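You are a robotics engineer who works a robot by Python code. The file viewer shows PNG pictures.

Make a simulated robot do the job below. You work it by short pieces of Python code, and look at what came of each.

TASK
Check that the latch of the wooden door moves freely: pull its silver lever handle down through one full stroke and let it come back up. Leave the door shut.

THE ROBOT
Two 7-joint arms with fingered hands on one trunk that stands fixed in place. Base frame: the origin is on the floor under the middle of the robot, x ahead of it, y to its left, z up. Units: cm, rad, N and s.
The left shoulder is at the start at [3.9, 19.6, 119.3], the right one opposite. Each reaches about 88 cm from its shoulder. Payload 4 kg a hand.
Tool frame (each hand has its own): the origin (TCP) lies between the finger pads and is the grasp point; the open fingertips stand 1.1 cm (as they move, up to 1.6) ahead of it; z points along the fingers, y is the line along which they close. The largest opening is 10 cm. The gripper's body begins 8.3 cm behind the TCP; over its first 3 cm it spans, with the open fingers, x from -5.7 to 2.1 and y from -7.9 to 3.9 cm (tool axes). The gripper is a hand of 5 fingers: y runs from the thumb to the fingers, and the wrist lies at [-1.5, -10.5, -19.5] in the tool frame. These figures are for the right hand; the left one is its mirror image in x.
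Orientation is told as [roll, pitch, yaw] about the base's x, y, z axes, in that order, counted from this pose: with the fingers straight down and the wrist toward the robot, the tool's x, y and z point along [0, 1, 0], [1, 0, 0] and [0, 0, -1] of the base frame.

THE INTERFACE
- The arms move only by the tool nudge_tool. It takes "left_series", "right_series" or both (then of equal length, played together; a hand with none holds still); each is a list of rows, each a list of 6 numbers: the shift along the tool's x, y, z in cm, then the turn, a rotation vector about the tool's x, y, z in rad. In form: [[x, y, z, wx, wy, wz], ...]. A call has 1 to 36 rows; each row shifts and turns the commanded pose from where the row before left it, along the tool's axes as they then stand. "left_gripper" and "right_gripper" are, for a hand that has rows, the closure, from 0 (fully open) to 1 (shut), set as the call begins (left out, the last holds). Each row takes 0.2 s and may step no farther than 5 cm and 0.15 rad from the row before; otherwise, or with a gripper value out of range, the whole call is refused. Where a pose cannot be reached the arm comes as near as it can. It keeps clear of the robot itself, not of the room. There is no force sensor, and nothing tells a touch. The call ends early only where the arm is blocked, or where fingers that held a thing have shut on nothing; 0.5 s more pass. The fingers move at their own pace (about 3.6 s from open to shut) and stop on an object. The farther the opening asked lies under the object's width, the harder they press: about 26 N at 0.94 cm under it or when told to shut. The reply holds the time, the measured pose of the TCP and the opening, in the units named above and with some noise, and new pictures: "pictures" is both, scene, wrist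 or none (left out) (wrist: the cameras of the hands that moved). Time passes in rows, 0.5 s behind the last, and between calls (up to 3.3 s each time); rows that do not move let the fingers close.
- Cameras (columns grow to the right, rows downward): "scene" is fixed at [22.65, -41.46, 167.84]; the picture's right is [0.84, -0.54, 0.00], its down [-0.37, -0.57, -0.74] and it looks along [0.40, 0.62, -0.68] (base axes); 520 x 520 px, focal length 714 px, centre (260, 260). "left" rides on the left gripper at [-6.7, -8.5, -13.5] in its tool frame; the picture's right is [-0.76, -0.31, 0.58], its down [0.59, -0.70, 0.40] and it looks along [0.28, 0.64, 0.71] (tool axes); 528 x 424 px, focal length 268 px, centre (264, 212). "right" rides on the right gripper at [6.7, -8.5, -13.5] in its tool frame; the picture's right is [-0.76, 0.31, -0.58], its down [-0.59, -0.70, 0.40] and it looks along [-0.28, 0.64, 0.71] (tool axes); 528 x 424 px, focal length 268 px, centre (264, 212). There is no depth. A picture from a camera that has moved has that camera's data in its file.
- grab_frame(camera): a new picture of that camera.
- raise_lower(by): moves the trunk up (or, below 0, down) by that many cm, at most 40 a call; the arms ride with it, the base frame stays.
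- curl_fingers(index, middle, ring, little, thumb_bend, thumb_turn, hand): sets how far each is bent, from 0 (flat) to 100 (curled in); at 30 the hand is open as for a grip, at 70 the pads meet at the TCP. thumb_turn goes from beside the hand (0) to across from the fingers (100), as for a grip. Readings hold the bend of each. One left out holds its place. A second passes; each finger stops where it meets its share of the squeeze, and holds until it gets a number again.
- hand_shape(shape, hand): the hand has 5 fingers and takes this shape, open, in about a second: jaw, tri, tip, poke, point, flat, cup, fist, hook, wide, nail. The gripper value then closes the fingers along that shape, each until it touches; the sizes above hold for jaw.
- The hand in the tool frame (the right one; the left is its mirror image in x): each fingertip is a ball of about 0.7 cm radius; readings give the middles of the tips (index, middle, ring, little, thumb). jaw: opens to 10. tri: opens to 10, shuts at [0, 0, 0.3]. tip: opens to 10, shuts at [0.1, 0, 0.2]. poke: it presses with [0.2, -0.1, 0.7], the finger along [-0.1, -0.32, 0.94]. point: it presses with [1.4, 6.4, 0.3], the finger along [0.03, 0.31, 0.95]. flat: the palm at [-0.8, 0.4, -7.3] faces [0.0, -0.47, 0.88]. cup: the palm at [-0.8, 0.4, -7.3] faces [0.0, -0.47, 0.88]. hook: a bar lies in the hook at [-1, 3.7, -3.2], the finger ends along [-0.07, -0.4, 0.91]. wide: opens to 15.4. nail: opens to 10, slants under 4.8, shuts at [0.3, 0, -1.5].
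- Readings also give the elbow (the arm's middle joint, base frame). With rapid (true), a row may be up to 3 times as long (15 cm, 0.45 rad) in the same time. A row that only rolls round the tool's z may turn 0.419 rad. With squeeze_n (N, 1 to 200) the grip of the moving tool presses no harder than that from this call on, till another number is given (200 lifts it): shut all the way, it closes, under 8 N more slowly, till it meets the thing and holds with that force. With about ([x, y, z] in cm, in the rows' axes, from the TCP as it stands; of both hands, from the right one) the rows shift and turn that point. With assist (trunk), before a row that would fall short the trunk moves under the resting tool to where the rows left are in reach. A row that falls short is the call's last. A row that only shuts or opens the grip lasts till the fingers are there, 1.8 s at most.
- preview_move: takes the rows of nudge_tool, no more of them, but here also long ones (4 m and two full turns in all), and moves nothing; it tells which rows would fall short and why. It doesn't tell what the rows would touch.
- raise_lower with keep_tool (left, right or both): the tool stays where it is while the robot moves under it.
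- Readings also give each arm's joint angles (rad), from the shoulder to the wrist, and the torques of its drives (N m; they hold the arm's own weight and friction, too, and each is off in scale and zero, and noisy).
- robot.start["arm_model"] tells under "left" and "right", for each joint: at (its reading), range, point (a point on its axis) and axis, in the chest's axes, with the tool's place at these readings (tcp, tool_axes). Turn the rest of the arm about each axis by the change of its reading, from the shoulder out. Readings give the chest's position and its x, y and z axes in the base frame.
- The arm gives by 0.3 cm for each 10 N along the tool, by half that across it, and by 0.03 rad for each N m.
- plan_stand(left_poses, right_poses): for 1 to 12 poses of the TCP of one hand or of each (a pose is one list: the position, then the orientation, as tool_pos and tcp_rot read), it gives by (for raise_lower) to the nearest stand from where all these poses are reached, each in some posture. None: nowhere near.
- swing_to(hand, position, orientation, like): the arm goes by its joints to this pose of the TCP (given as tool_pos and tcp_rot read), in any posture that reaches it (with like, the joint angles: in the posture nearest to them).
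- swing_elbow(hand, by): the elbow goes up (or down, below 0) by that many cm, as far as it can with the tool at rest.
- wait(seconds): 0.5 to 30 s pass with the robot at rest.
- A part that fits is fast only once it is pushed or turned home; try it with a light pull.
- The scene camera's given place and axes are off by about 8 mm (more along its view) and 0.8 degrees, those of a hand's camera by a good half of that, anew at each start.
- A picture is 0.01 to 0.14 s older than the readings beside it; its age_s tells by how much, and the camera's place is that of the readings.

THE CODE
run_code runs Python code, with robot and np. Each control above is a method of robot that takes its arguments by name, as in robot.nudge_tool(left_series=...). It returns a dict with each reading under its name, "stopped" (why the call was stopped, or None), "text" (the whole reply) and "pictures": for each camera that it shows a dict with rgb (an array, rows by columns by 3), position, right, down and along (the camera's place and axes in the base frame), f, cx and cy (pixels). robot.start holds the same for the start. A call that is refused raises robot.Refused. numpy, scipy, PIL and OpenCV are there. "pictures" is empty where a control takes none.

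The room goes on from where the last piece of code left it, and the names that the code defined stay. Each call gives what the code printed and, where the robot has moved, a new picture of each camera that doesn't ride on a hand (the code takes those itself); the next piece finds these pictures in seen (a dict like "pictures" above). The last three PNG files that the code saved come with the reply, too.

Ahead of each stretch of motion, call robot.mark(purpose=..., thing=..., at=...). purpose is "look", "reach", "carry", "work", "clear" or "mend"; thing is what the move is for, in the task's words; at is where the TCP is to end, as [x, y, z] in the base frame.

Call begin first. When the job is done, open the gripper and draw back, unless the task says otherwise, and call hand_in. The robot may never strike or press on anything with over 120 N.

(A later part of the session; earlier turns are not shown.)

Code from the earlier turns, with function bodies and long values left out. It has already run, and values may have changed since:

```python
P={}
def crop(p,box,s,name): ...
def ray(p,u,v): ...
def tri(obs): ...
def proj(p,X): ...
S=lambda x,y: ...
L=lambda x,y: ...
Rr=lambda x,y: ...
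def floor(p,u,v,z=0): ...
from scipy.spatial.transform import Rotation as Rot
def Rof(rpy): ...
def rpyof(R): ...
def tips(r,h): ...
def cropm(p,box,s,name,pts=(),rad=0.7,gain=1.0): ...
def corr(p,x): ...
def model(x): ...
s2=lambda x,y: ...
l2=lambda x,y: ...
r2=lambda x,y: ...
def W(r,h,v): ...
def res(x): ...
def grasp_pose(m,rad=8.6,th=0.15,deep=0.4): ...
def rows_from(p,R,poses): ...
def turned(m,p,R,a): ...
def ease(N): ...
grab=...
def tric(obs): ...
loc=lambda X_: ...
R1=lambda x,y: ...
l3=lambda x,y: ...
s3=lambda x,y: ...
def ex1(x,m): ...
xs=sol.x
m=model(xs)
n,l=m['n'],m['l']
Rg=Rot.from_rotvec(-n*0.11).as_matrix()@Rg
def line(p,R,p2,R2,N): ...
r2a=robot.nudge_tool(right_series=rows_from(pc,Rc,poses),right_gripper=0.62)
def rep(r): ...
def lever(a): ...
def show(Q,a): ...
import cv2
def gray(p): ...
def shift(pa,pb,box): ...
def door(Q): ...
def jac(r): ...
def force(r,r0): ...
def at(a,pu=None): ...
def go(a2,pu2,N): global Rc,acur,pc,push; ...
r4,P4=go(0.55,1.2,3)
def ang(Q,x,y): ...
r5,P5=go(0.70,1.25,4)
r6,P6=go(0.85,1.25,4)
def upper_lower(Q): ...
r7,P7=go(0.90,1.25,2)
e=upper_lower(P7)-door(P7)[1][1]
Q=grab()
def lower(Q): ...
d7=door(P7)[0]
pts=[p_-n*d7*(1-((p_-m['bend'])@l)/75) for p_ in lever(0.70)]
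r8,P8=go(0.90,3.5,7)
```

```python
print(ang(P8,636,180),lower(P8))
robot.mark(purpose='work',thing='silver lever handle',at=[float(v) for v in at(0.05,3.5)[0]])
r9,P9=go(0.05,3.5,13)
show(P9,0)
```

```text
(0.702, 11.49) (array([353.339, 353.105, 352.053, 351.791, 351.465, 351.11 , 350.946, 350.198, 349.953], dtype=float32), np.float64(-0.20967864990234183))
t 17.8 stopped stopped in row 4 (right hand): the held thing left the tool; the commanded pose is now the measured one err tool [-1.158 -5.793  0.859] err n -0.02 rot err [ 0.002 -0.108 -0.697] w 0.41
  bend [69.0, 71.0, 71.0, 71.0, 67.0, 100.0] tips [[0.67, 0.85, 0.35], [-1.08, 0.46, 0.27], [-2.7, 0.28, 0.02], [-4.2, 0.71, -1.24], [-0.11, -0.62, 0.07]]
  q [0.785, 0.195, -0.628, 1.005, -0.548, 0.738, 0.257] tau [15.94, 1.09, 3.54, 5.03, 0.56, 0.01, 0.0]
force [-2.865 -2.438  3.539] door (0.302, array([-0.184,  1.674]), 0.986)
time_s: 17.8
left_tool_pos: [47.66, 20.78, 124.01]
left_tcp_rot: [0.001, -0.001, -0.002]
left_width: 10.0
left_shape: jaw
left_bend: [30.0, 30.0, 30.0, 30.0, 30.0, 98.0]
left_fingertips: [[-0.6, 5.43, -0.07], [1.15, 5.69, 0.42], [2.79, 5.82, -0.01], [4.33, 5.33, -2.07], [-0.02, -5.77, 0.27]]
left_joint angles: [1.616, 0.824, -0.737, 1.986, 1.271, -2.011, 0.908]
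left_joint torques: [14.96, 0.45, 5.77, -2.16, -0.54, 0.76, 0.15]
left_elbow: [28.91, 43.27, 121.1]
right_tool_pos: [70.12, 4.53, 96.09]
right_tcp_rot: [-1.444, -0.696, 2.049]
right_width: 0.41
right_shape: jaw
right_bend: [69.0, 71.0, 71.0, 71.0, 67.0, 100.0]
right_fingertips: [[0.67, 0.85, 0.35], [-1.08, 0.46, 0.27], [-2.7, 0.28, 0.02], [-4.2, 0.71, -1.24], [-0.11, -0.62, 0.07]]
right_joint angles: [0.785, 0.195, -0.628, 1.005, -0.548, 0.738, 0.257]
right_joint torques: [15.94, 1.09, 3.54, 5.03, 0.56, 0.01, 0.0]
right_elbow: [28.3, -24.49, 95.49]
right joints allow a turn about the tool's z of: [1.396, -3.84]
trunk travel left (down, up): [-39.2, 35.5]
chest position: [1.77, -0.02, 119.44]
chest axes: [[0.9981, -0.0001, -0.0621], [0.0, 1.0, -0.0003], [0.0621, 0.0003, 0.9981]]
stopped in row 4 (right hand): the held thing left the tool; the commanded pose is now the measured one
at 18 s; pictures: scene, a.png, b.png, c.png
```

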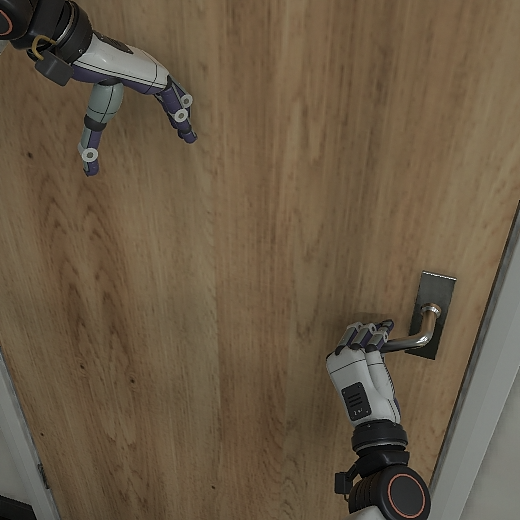

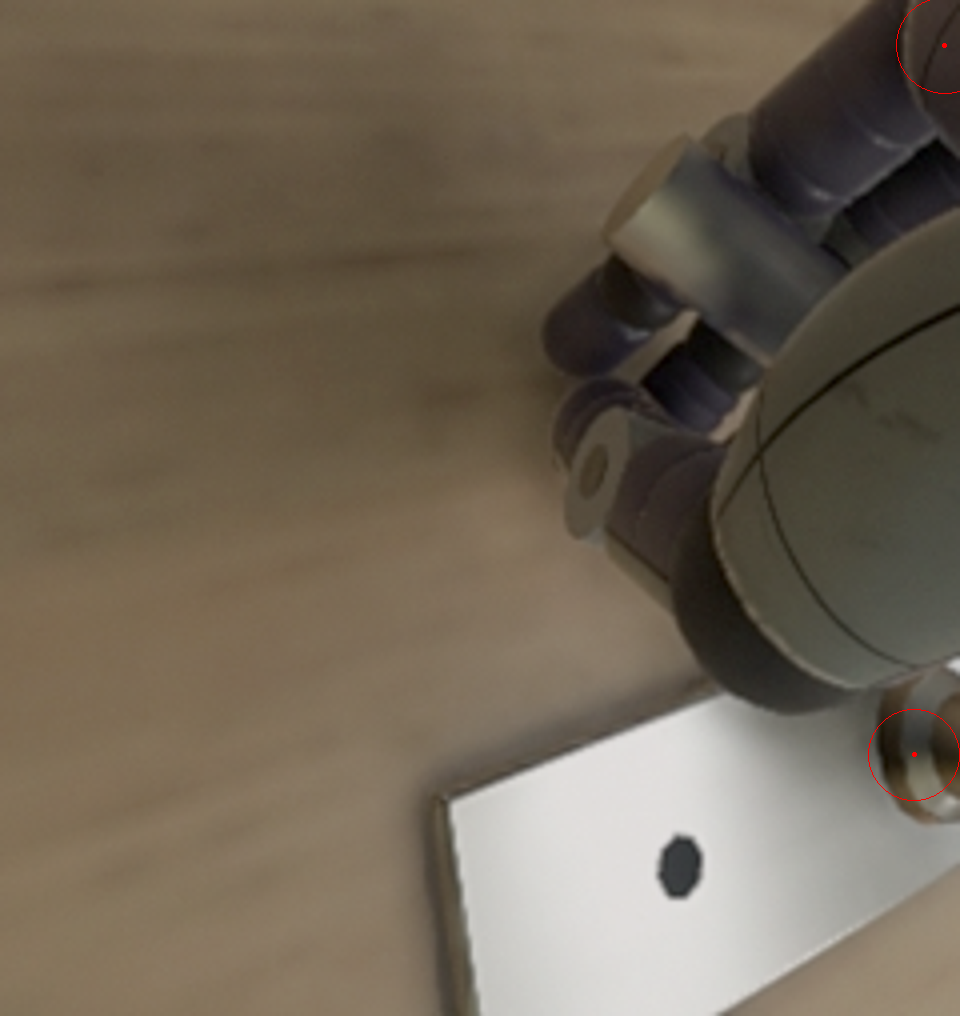

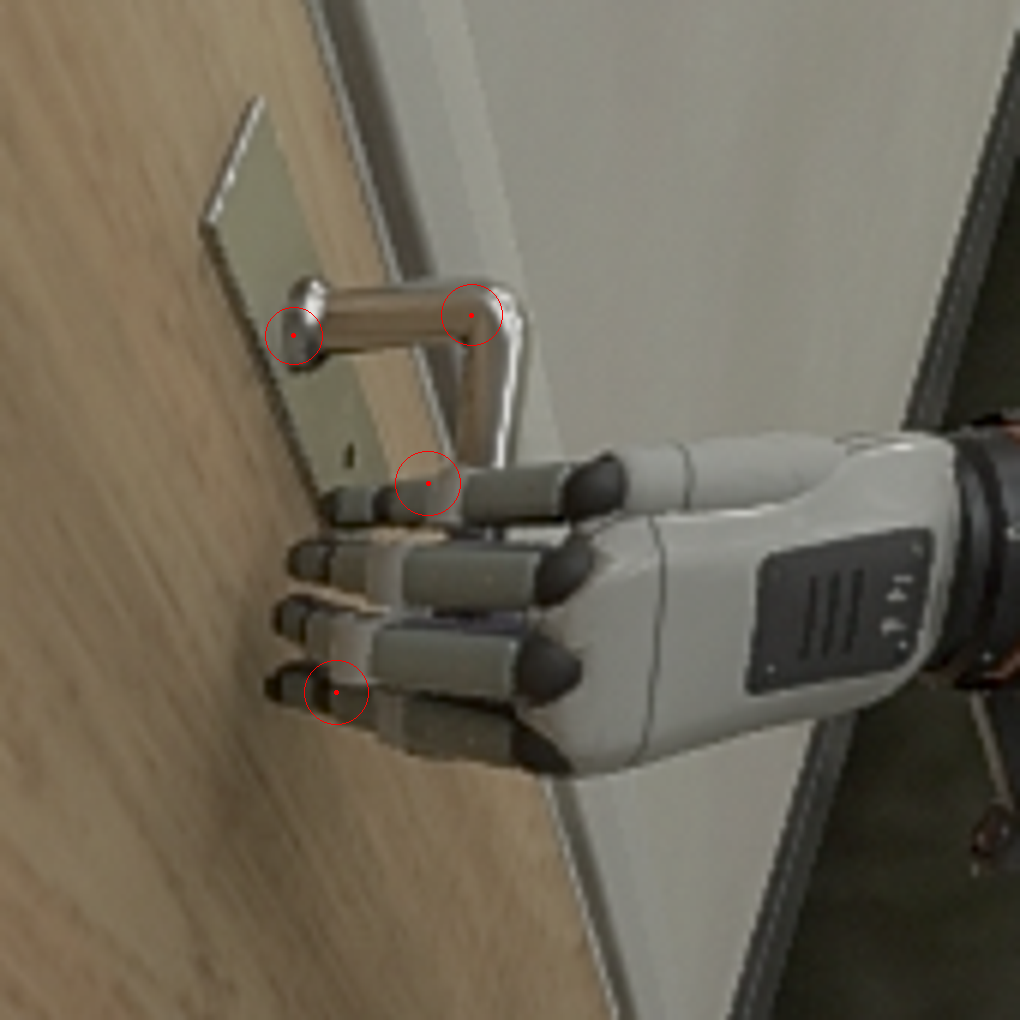

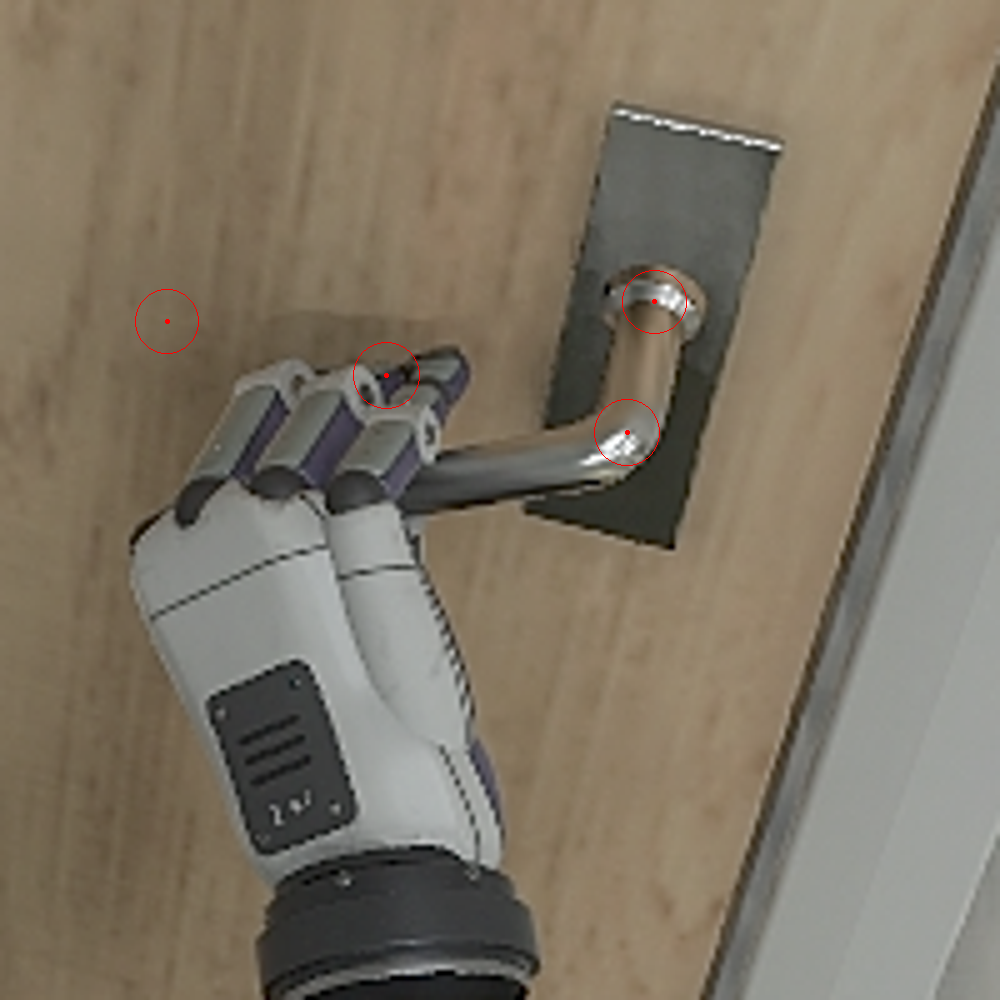

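```python
rr=[robot.grab_frame(camera='scene') for _ in range(3)]
print([r_.get('right_tool_pos') for r_ in rr], ang(P9,646,184))
pc,Rc=np.array(r9['right_tool_pos']),Rof(r9['right_tcp_rot'])
acur=float(-Rot.from_matrix(Rc@Rg.T).as_rotvec()@n);print(acur,pc-at(acur,3.5)[0])
poses=[at(acur,3.7)]+[at(acur+(0.04-acur)*s,3.9 if i==0 else 4.0) for i,s in enumerate(ease(12))]
robot.mark(purpose='work',thing='silver lever handle',at=[float(v) for v in poses[-1][0]])
r10=robot.nudge_tool(right_series=rows_from(pc,Rc,poses));pc,Rc=poses[-1];acur,push=0.04,4.0
rep(r10);P10=grab();show(P10,0);print('force',force(r10,r2a),'door',door(P10))
```

```text
[None, None, None] (0.626, 11.58)
0.7552413325319951 [-0.089  0.085  0.069]
t 21.7 stopped None err tool [-0.106  0.022  0.157] err n 0.16 rot err [ 0.003  0.003 -0.005] w 0.0
  bend [71.0, 71.0, 71.0, 72.0, 67.0, 100.0] tips [[0.67, 0.48, 0.14], [-1.06, 0.13, 0.37], [-2.7, 0.28, 0.02], [-4.15, 0.5, -1.19], [-0.24, -0.38, -0.16]]
  q [0.674, 0.108, -0.531, 1.229, -0.291, 0.44, 0.593] tau [15.58, -1.78, 2.55, 7.04, 0.23, 0.69, 0.02]
force [-0.548  1.98   4.88 ] door (0.072, array([-0.243,  0.35 ]), 0.987)
at 22 s; pictures: scene, a.png, b.png, c.png
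```

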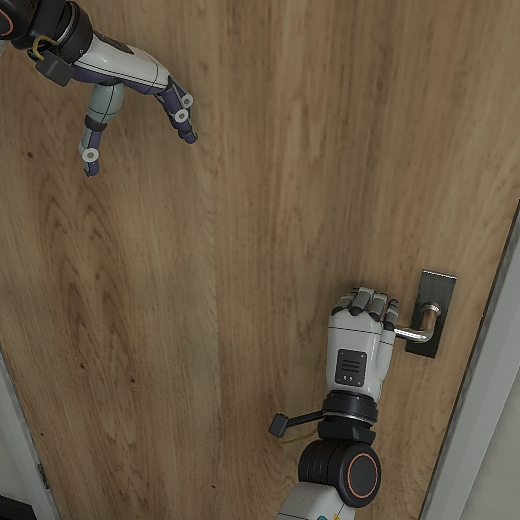

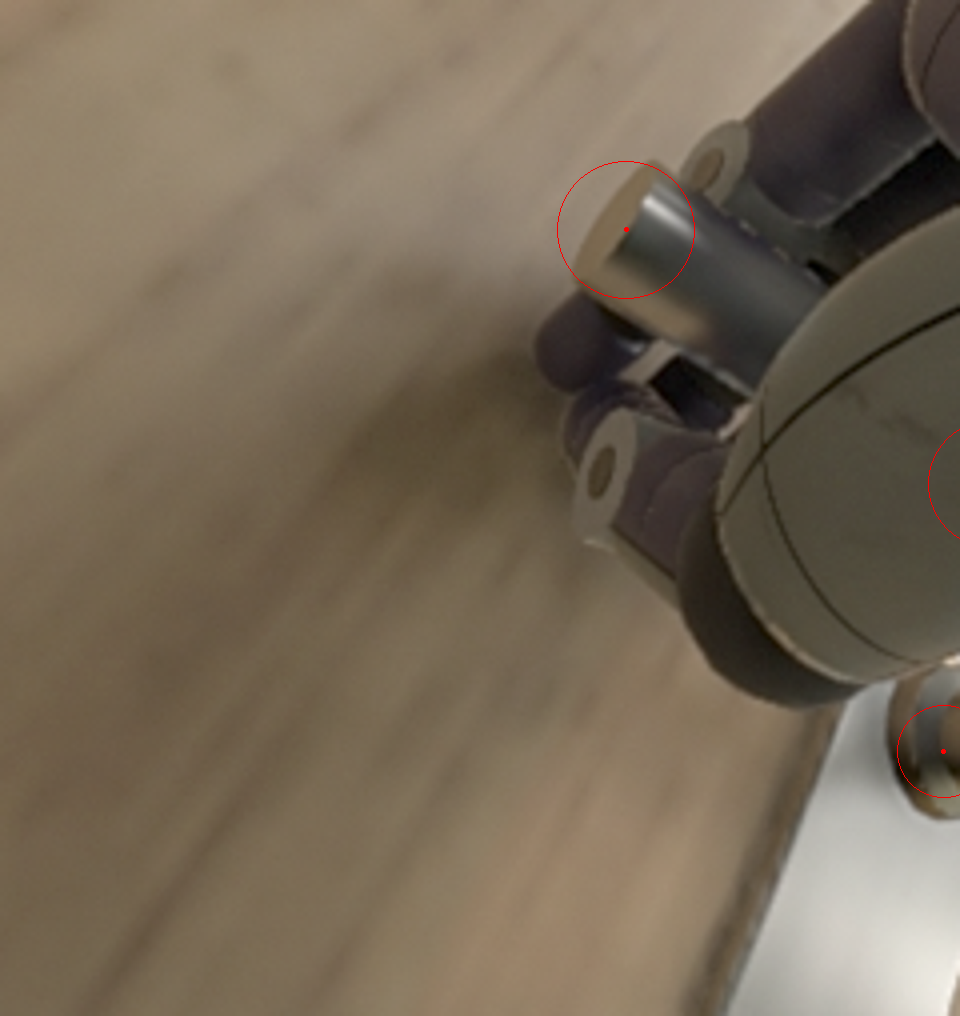

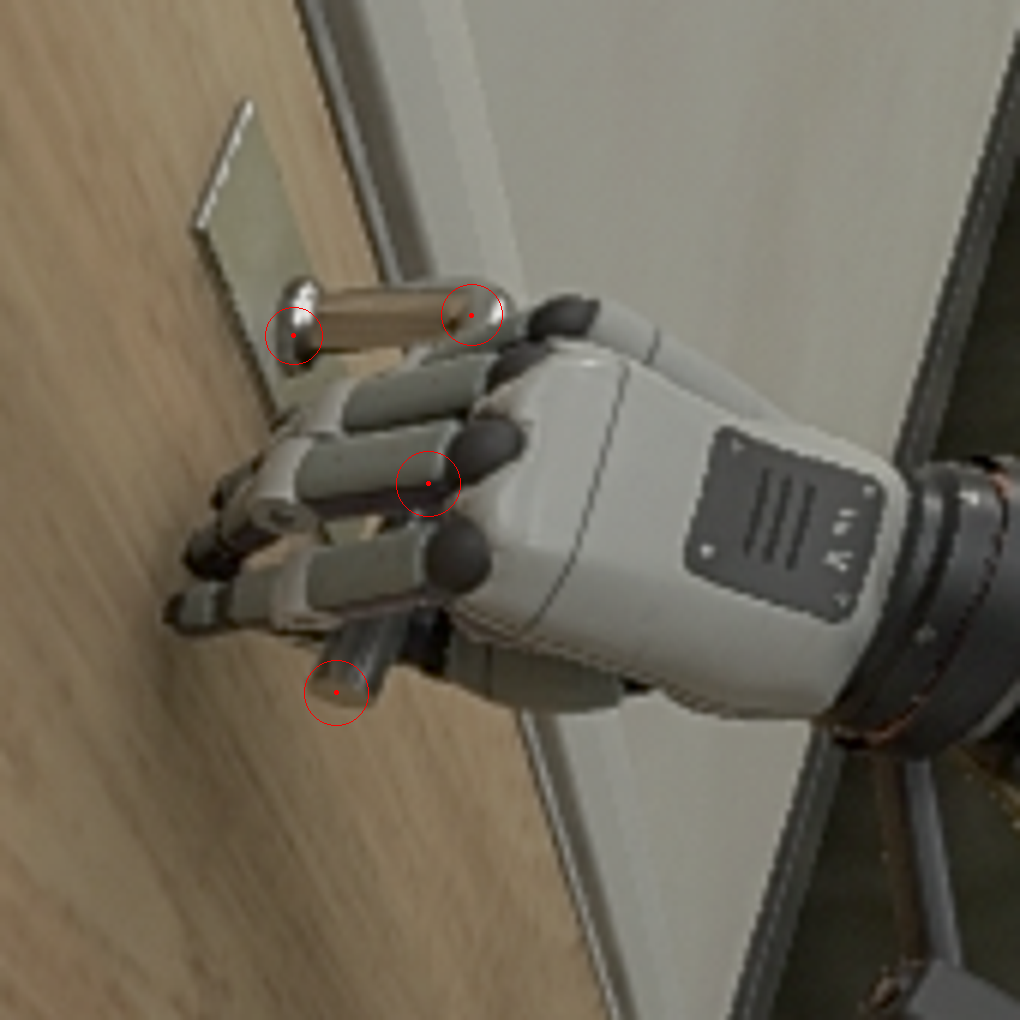

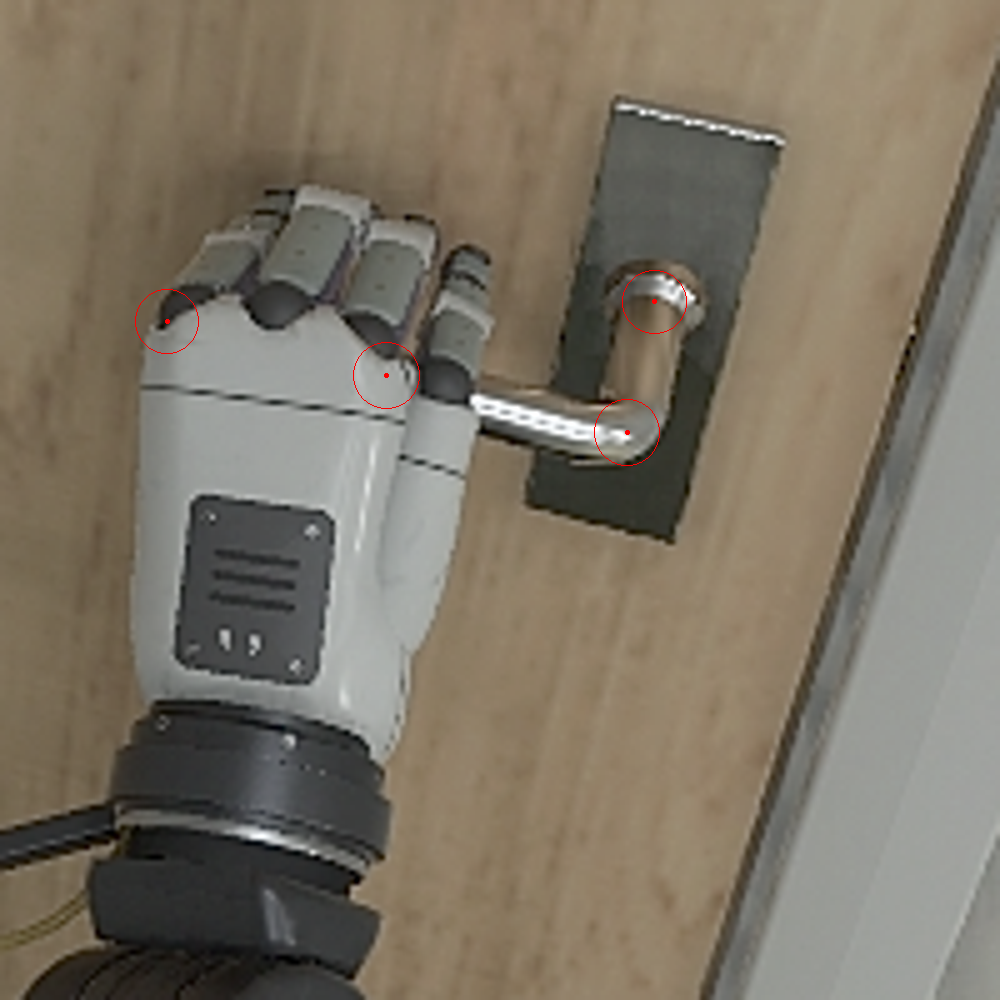

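```python
print(ang(P10,612,222))
steps=[0.3,0.35,0.25,0.2,0.2,0.25,0.4,0.8,1.5,2.3,2.8,2.8,2.2,1.3,0.45]
poses=[(pc-n*d,Rc) for d in np.cumsum(steps)]
robot.mark(purpose='clear',thing='silver lever handle',at=[float(v) for v in poses[-1][0]])
r11=robot.nudge_tool(right_series=rows_from(pc,Rc,poses),right_gripper=0.0);pc,Rc=poses[-1]
rep(r11);P11=grab();show(P11,0);print('door',door(P11),'lever tip shift px',shift(P['scene'],P11['scene'],(326,305,360,330)))
```

```text
(0.009, 11.71)
t 25.1 stopped None err tool [-0.098  0.102 -0.135] err n -0.12 rot err [ 0.005  0.002 -0.005] w 10.0
  bend [30.0, 30.0, 31.0, 30.0, 28.0, 98.0] tips [[0.74, 5.53, 0.06], [-1.11, 5.74, 0.42], [-2.65, 5.69, 0.0], [-4.42, 5.33, -2.11], [0.03, -5.73, 0.35]]
  q [0.304, 0.442, -0.442, 1.82, -0.229, 0.321, 0.66] tau [10.28, 3.0, 4.06, 6.64, 0.27, 0.84, 0.01]
door (-0.006, array([ 0.07 , -0.015]), 0.999) lever tip shift px (array([-0.025, -0.051]), 0.9771346369710759)
at 25 s; pictures: scene, a.png, b.png, c.png
```

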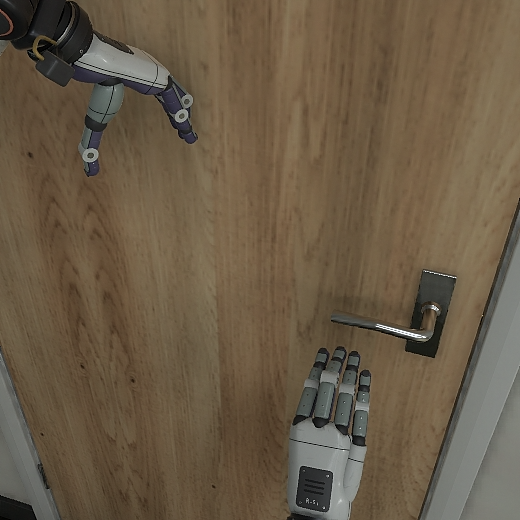

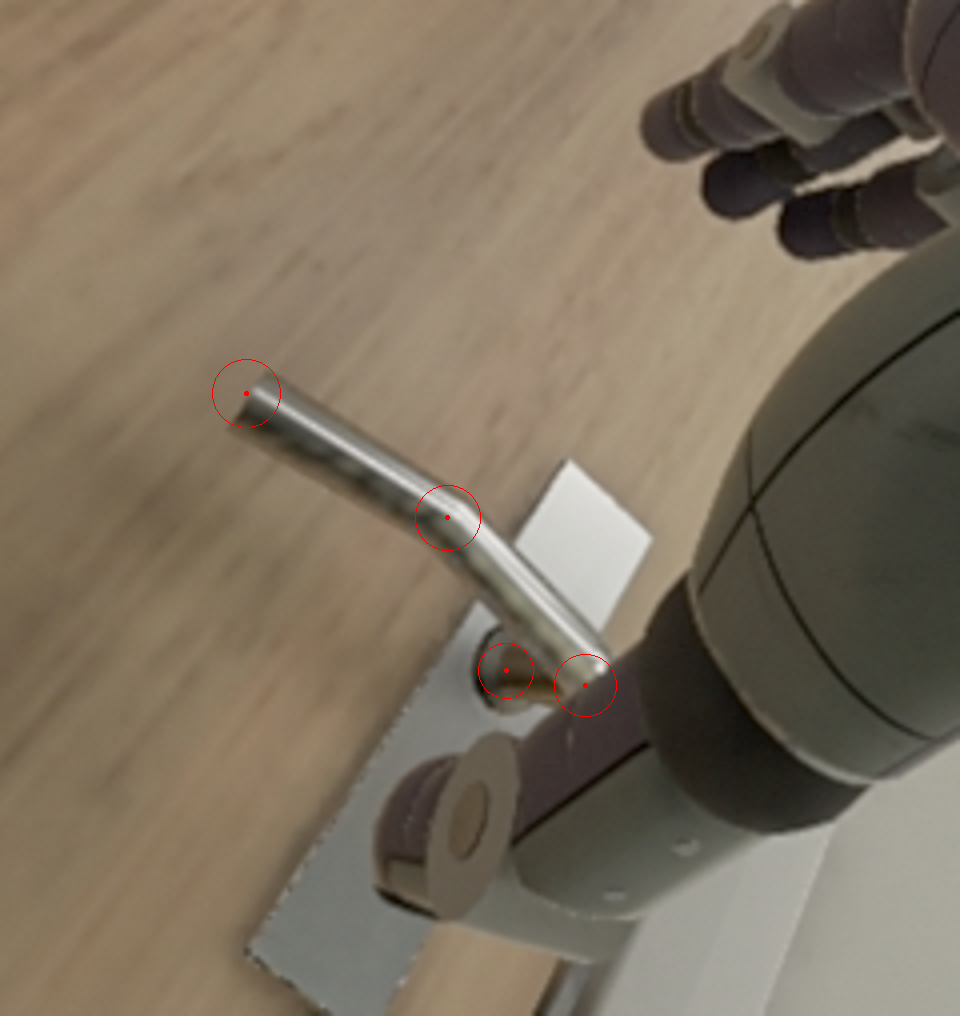

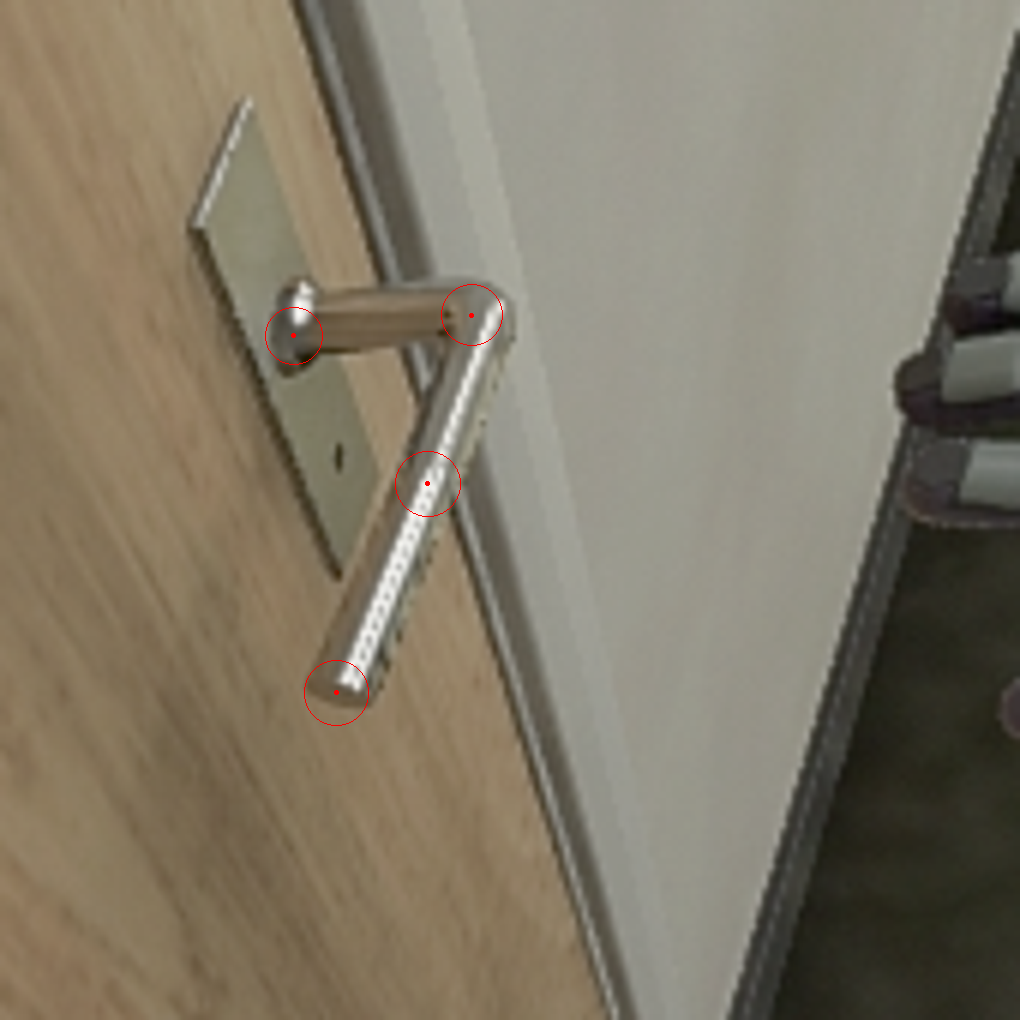

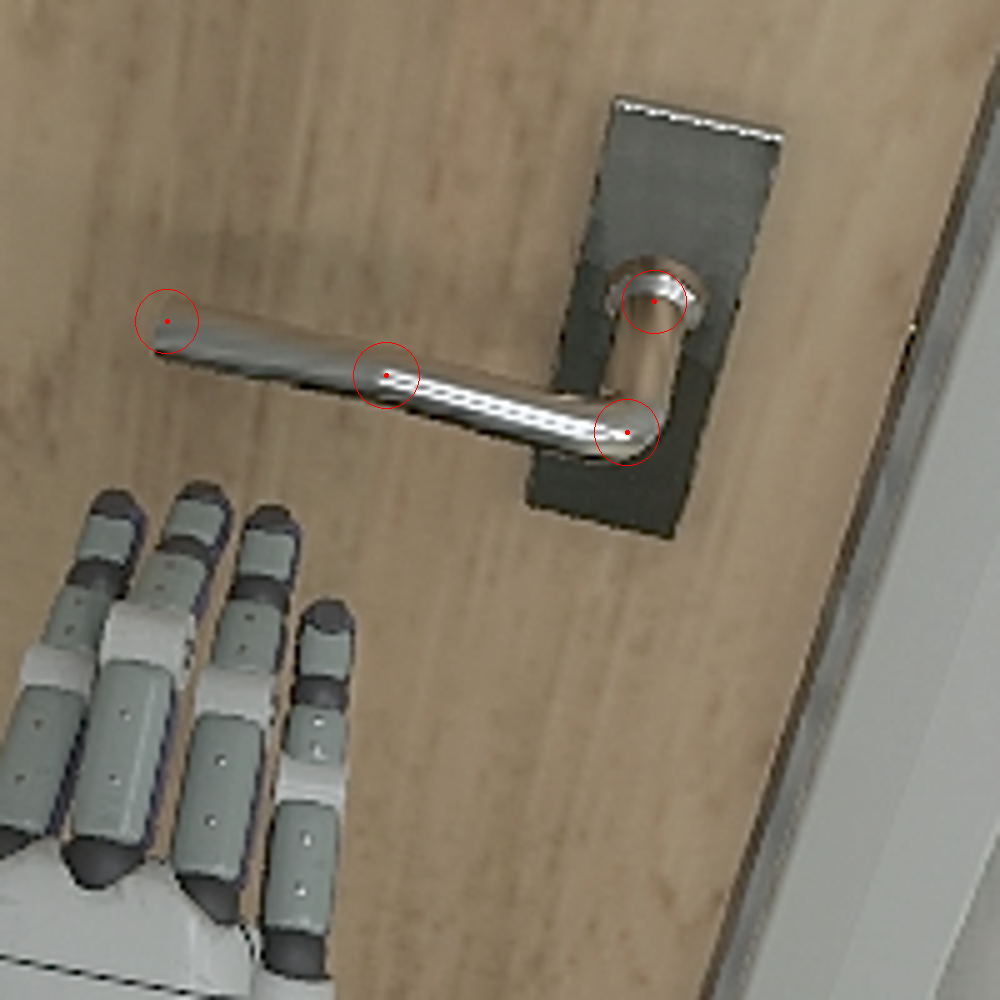

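Request:
hand_in()

```text
Handed in.
```

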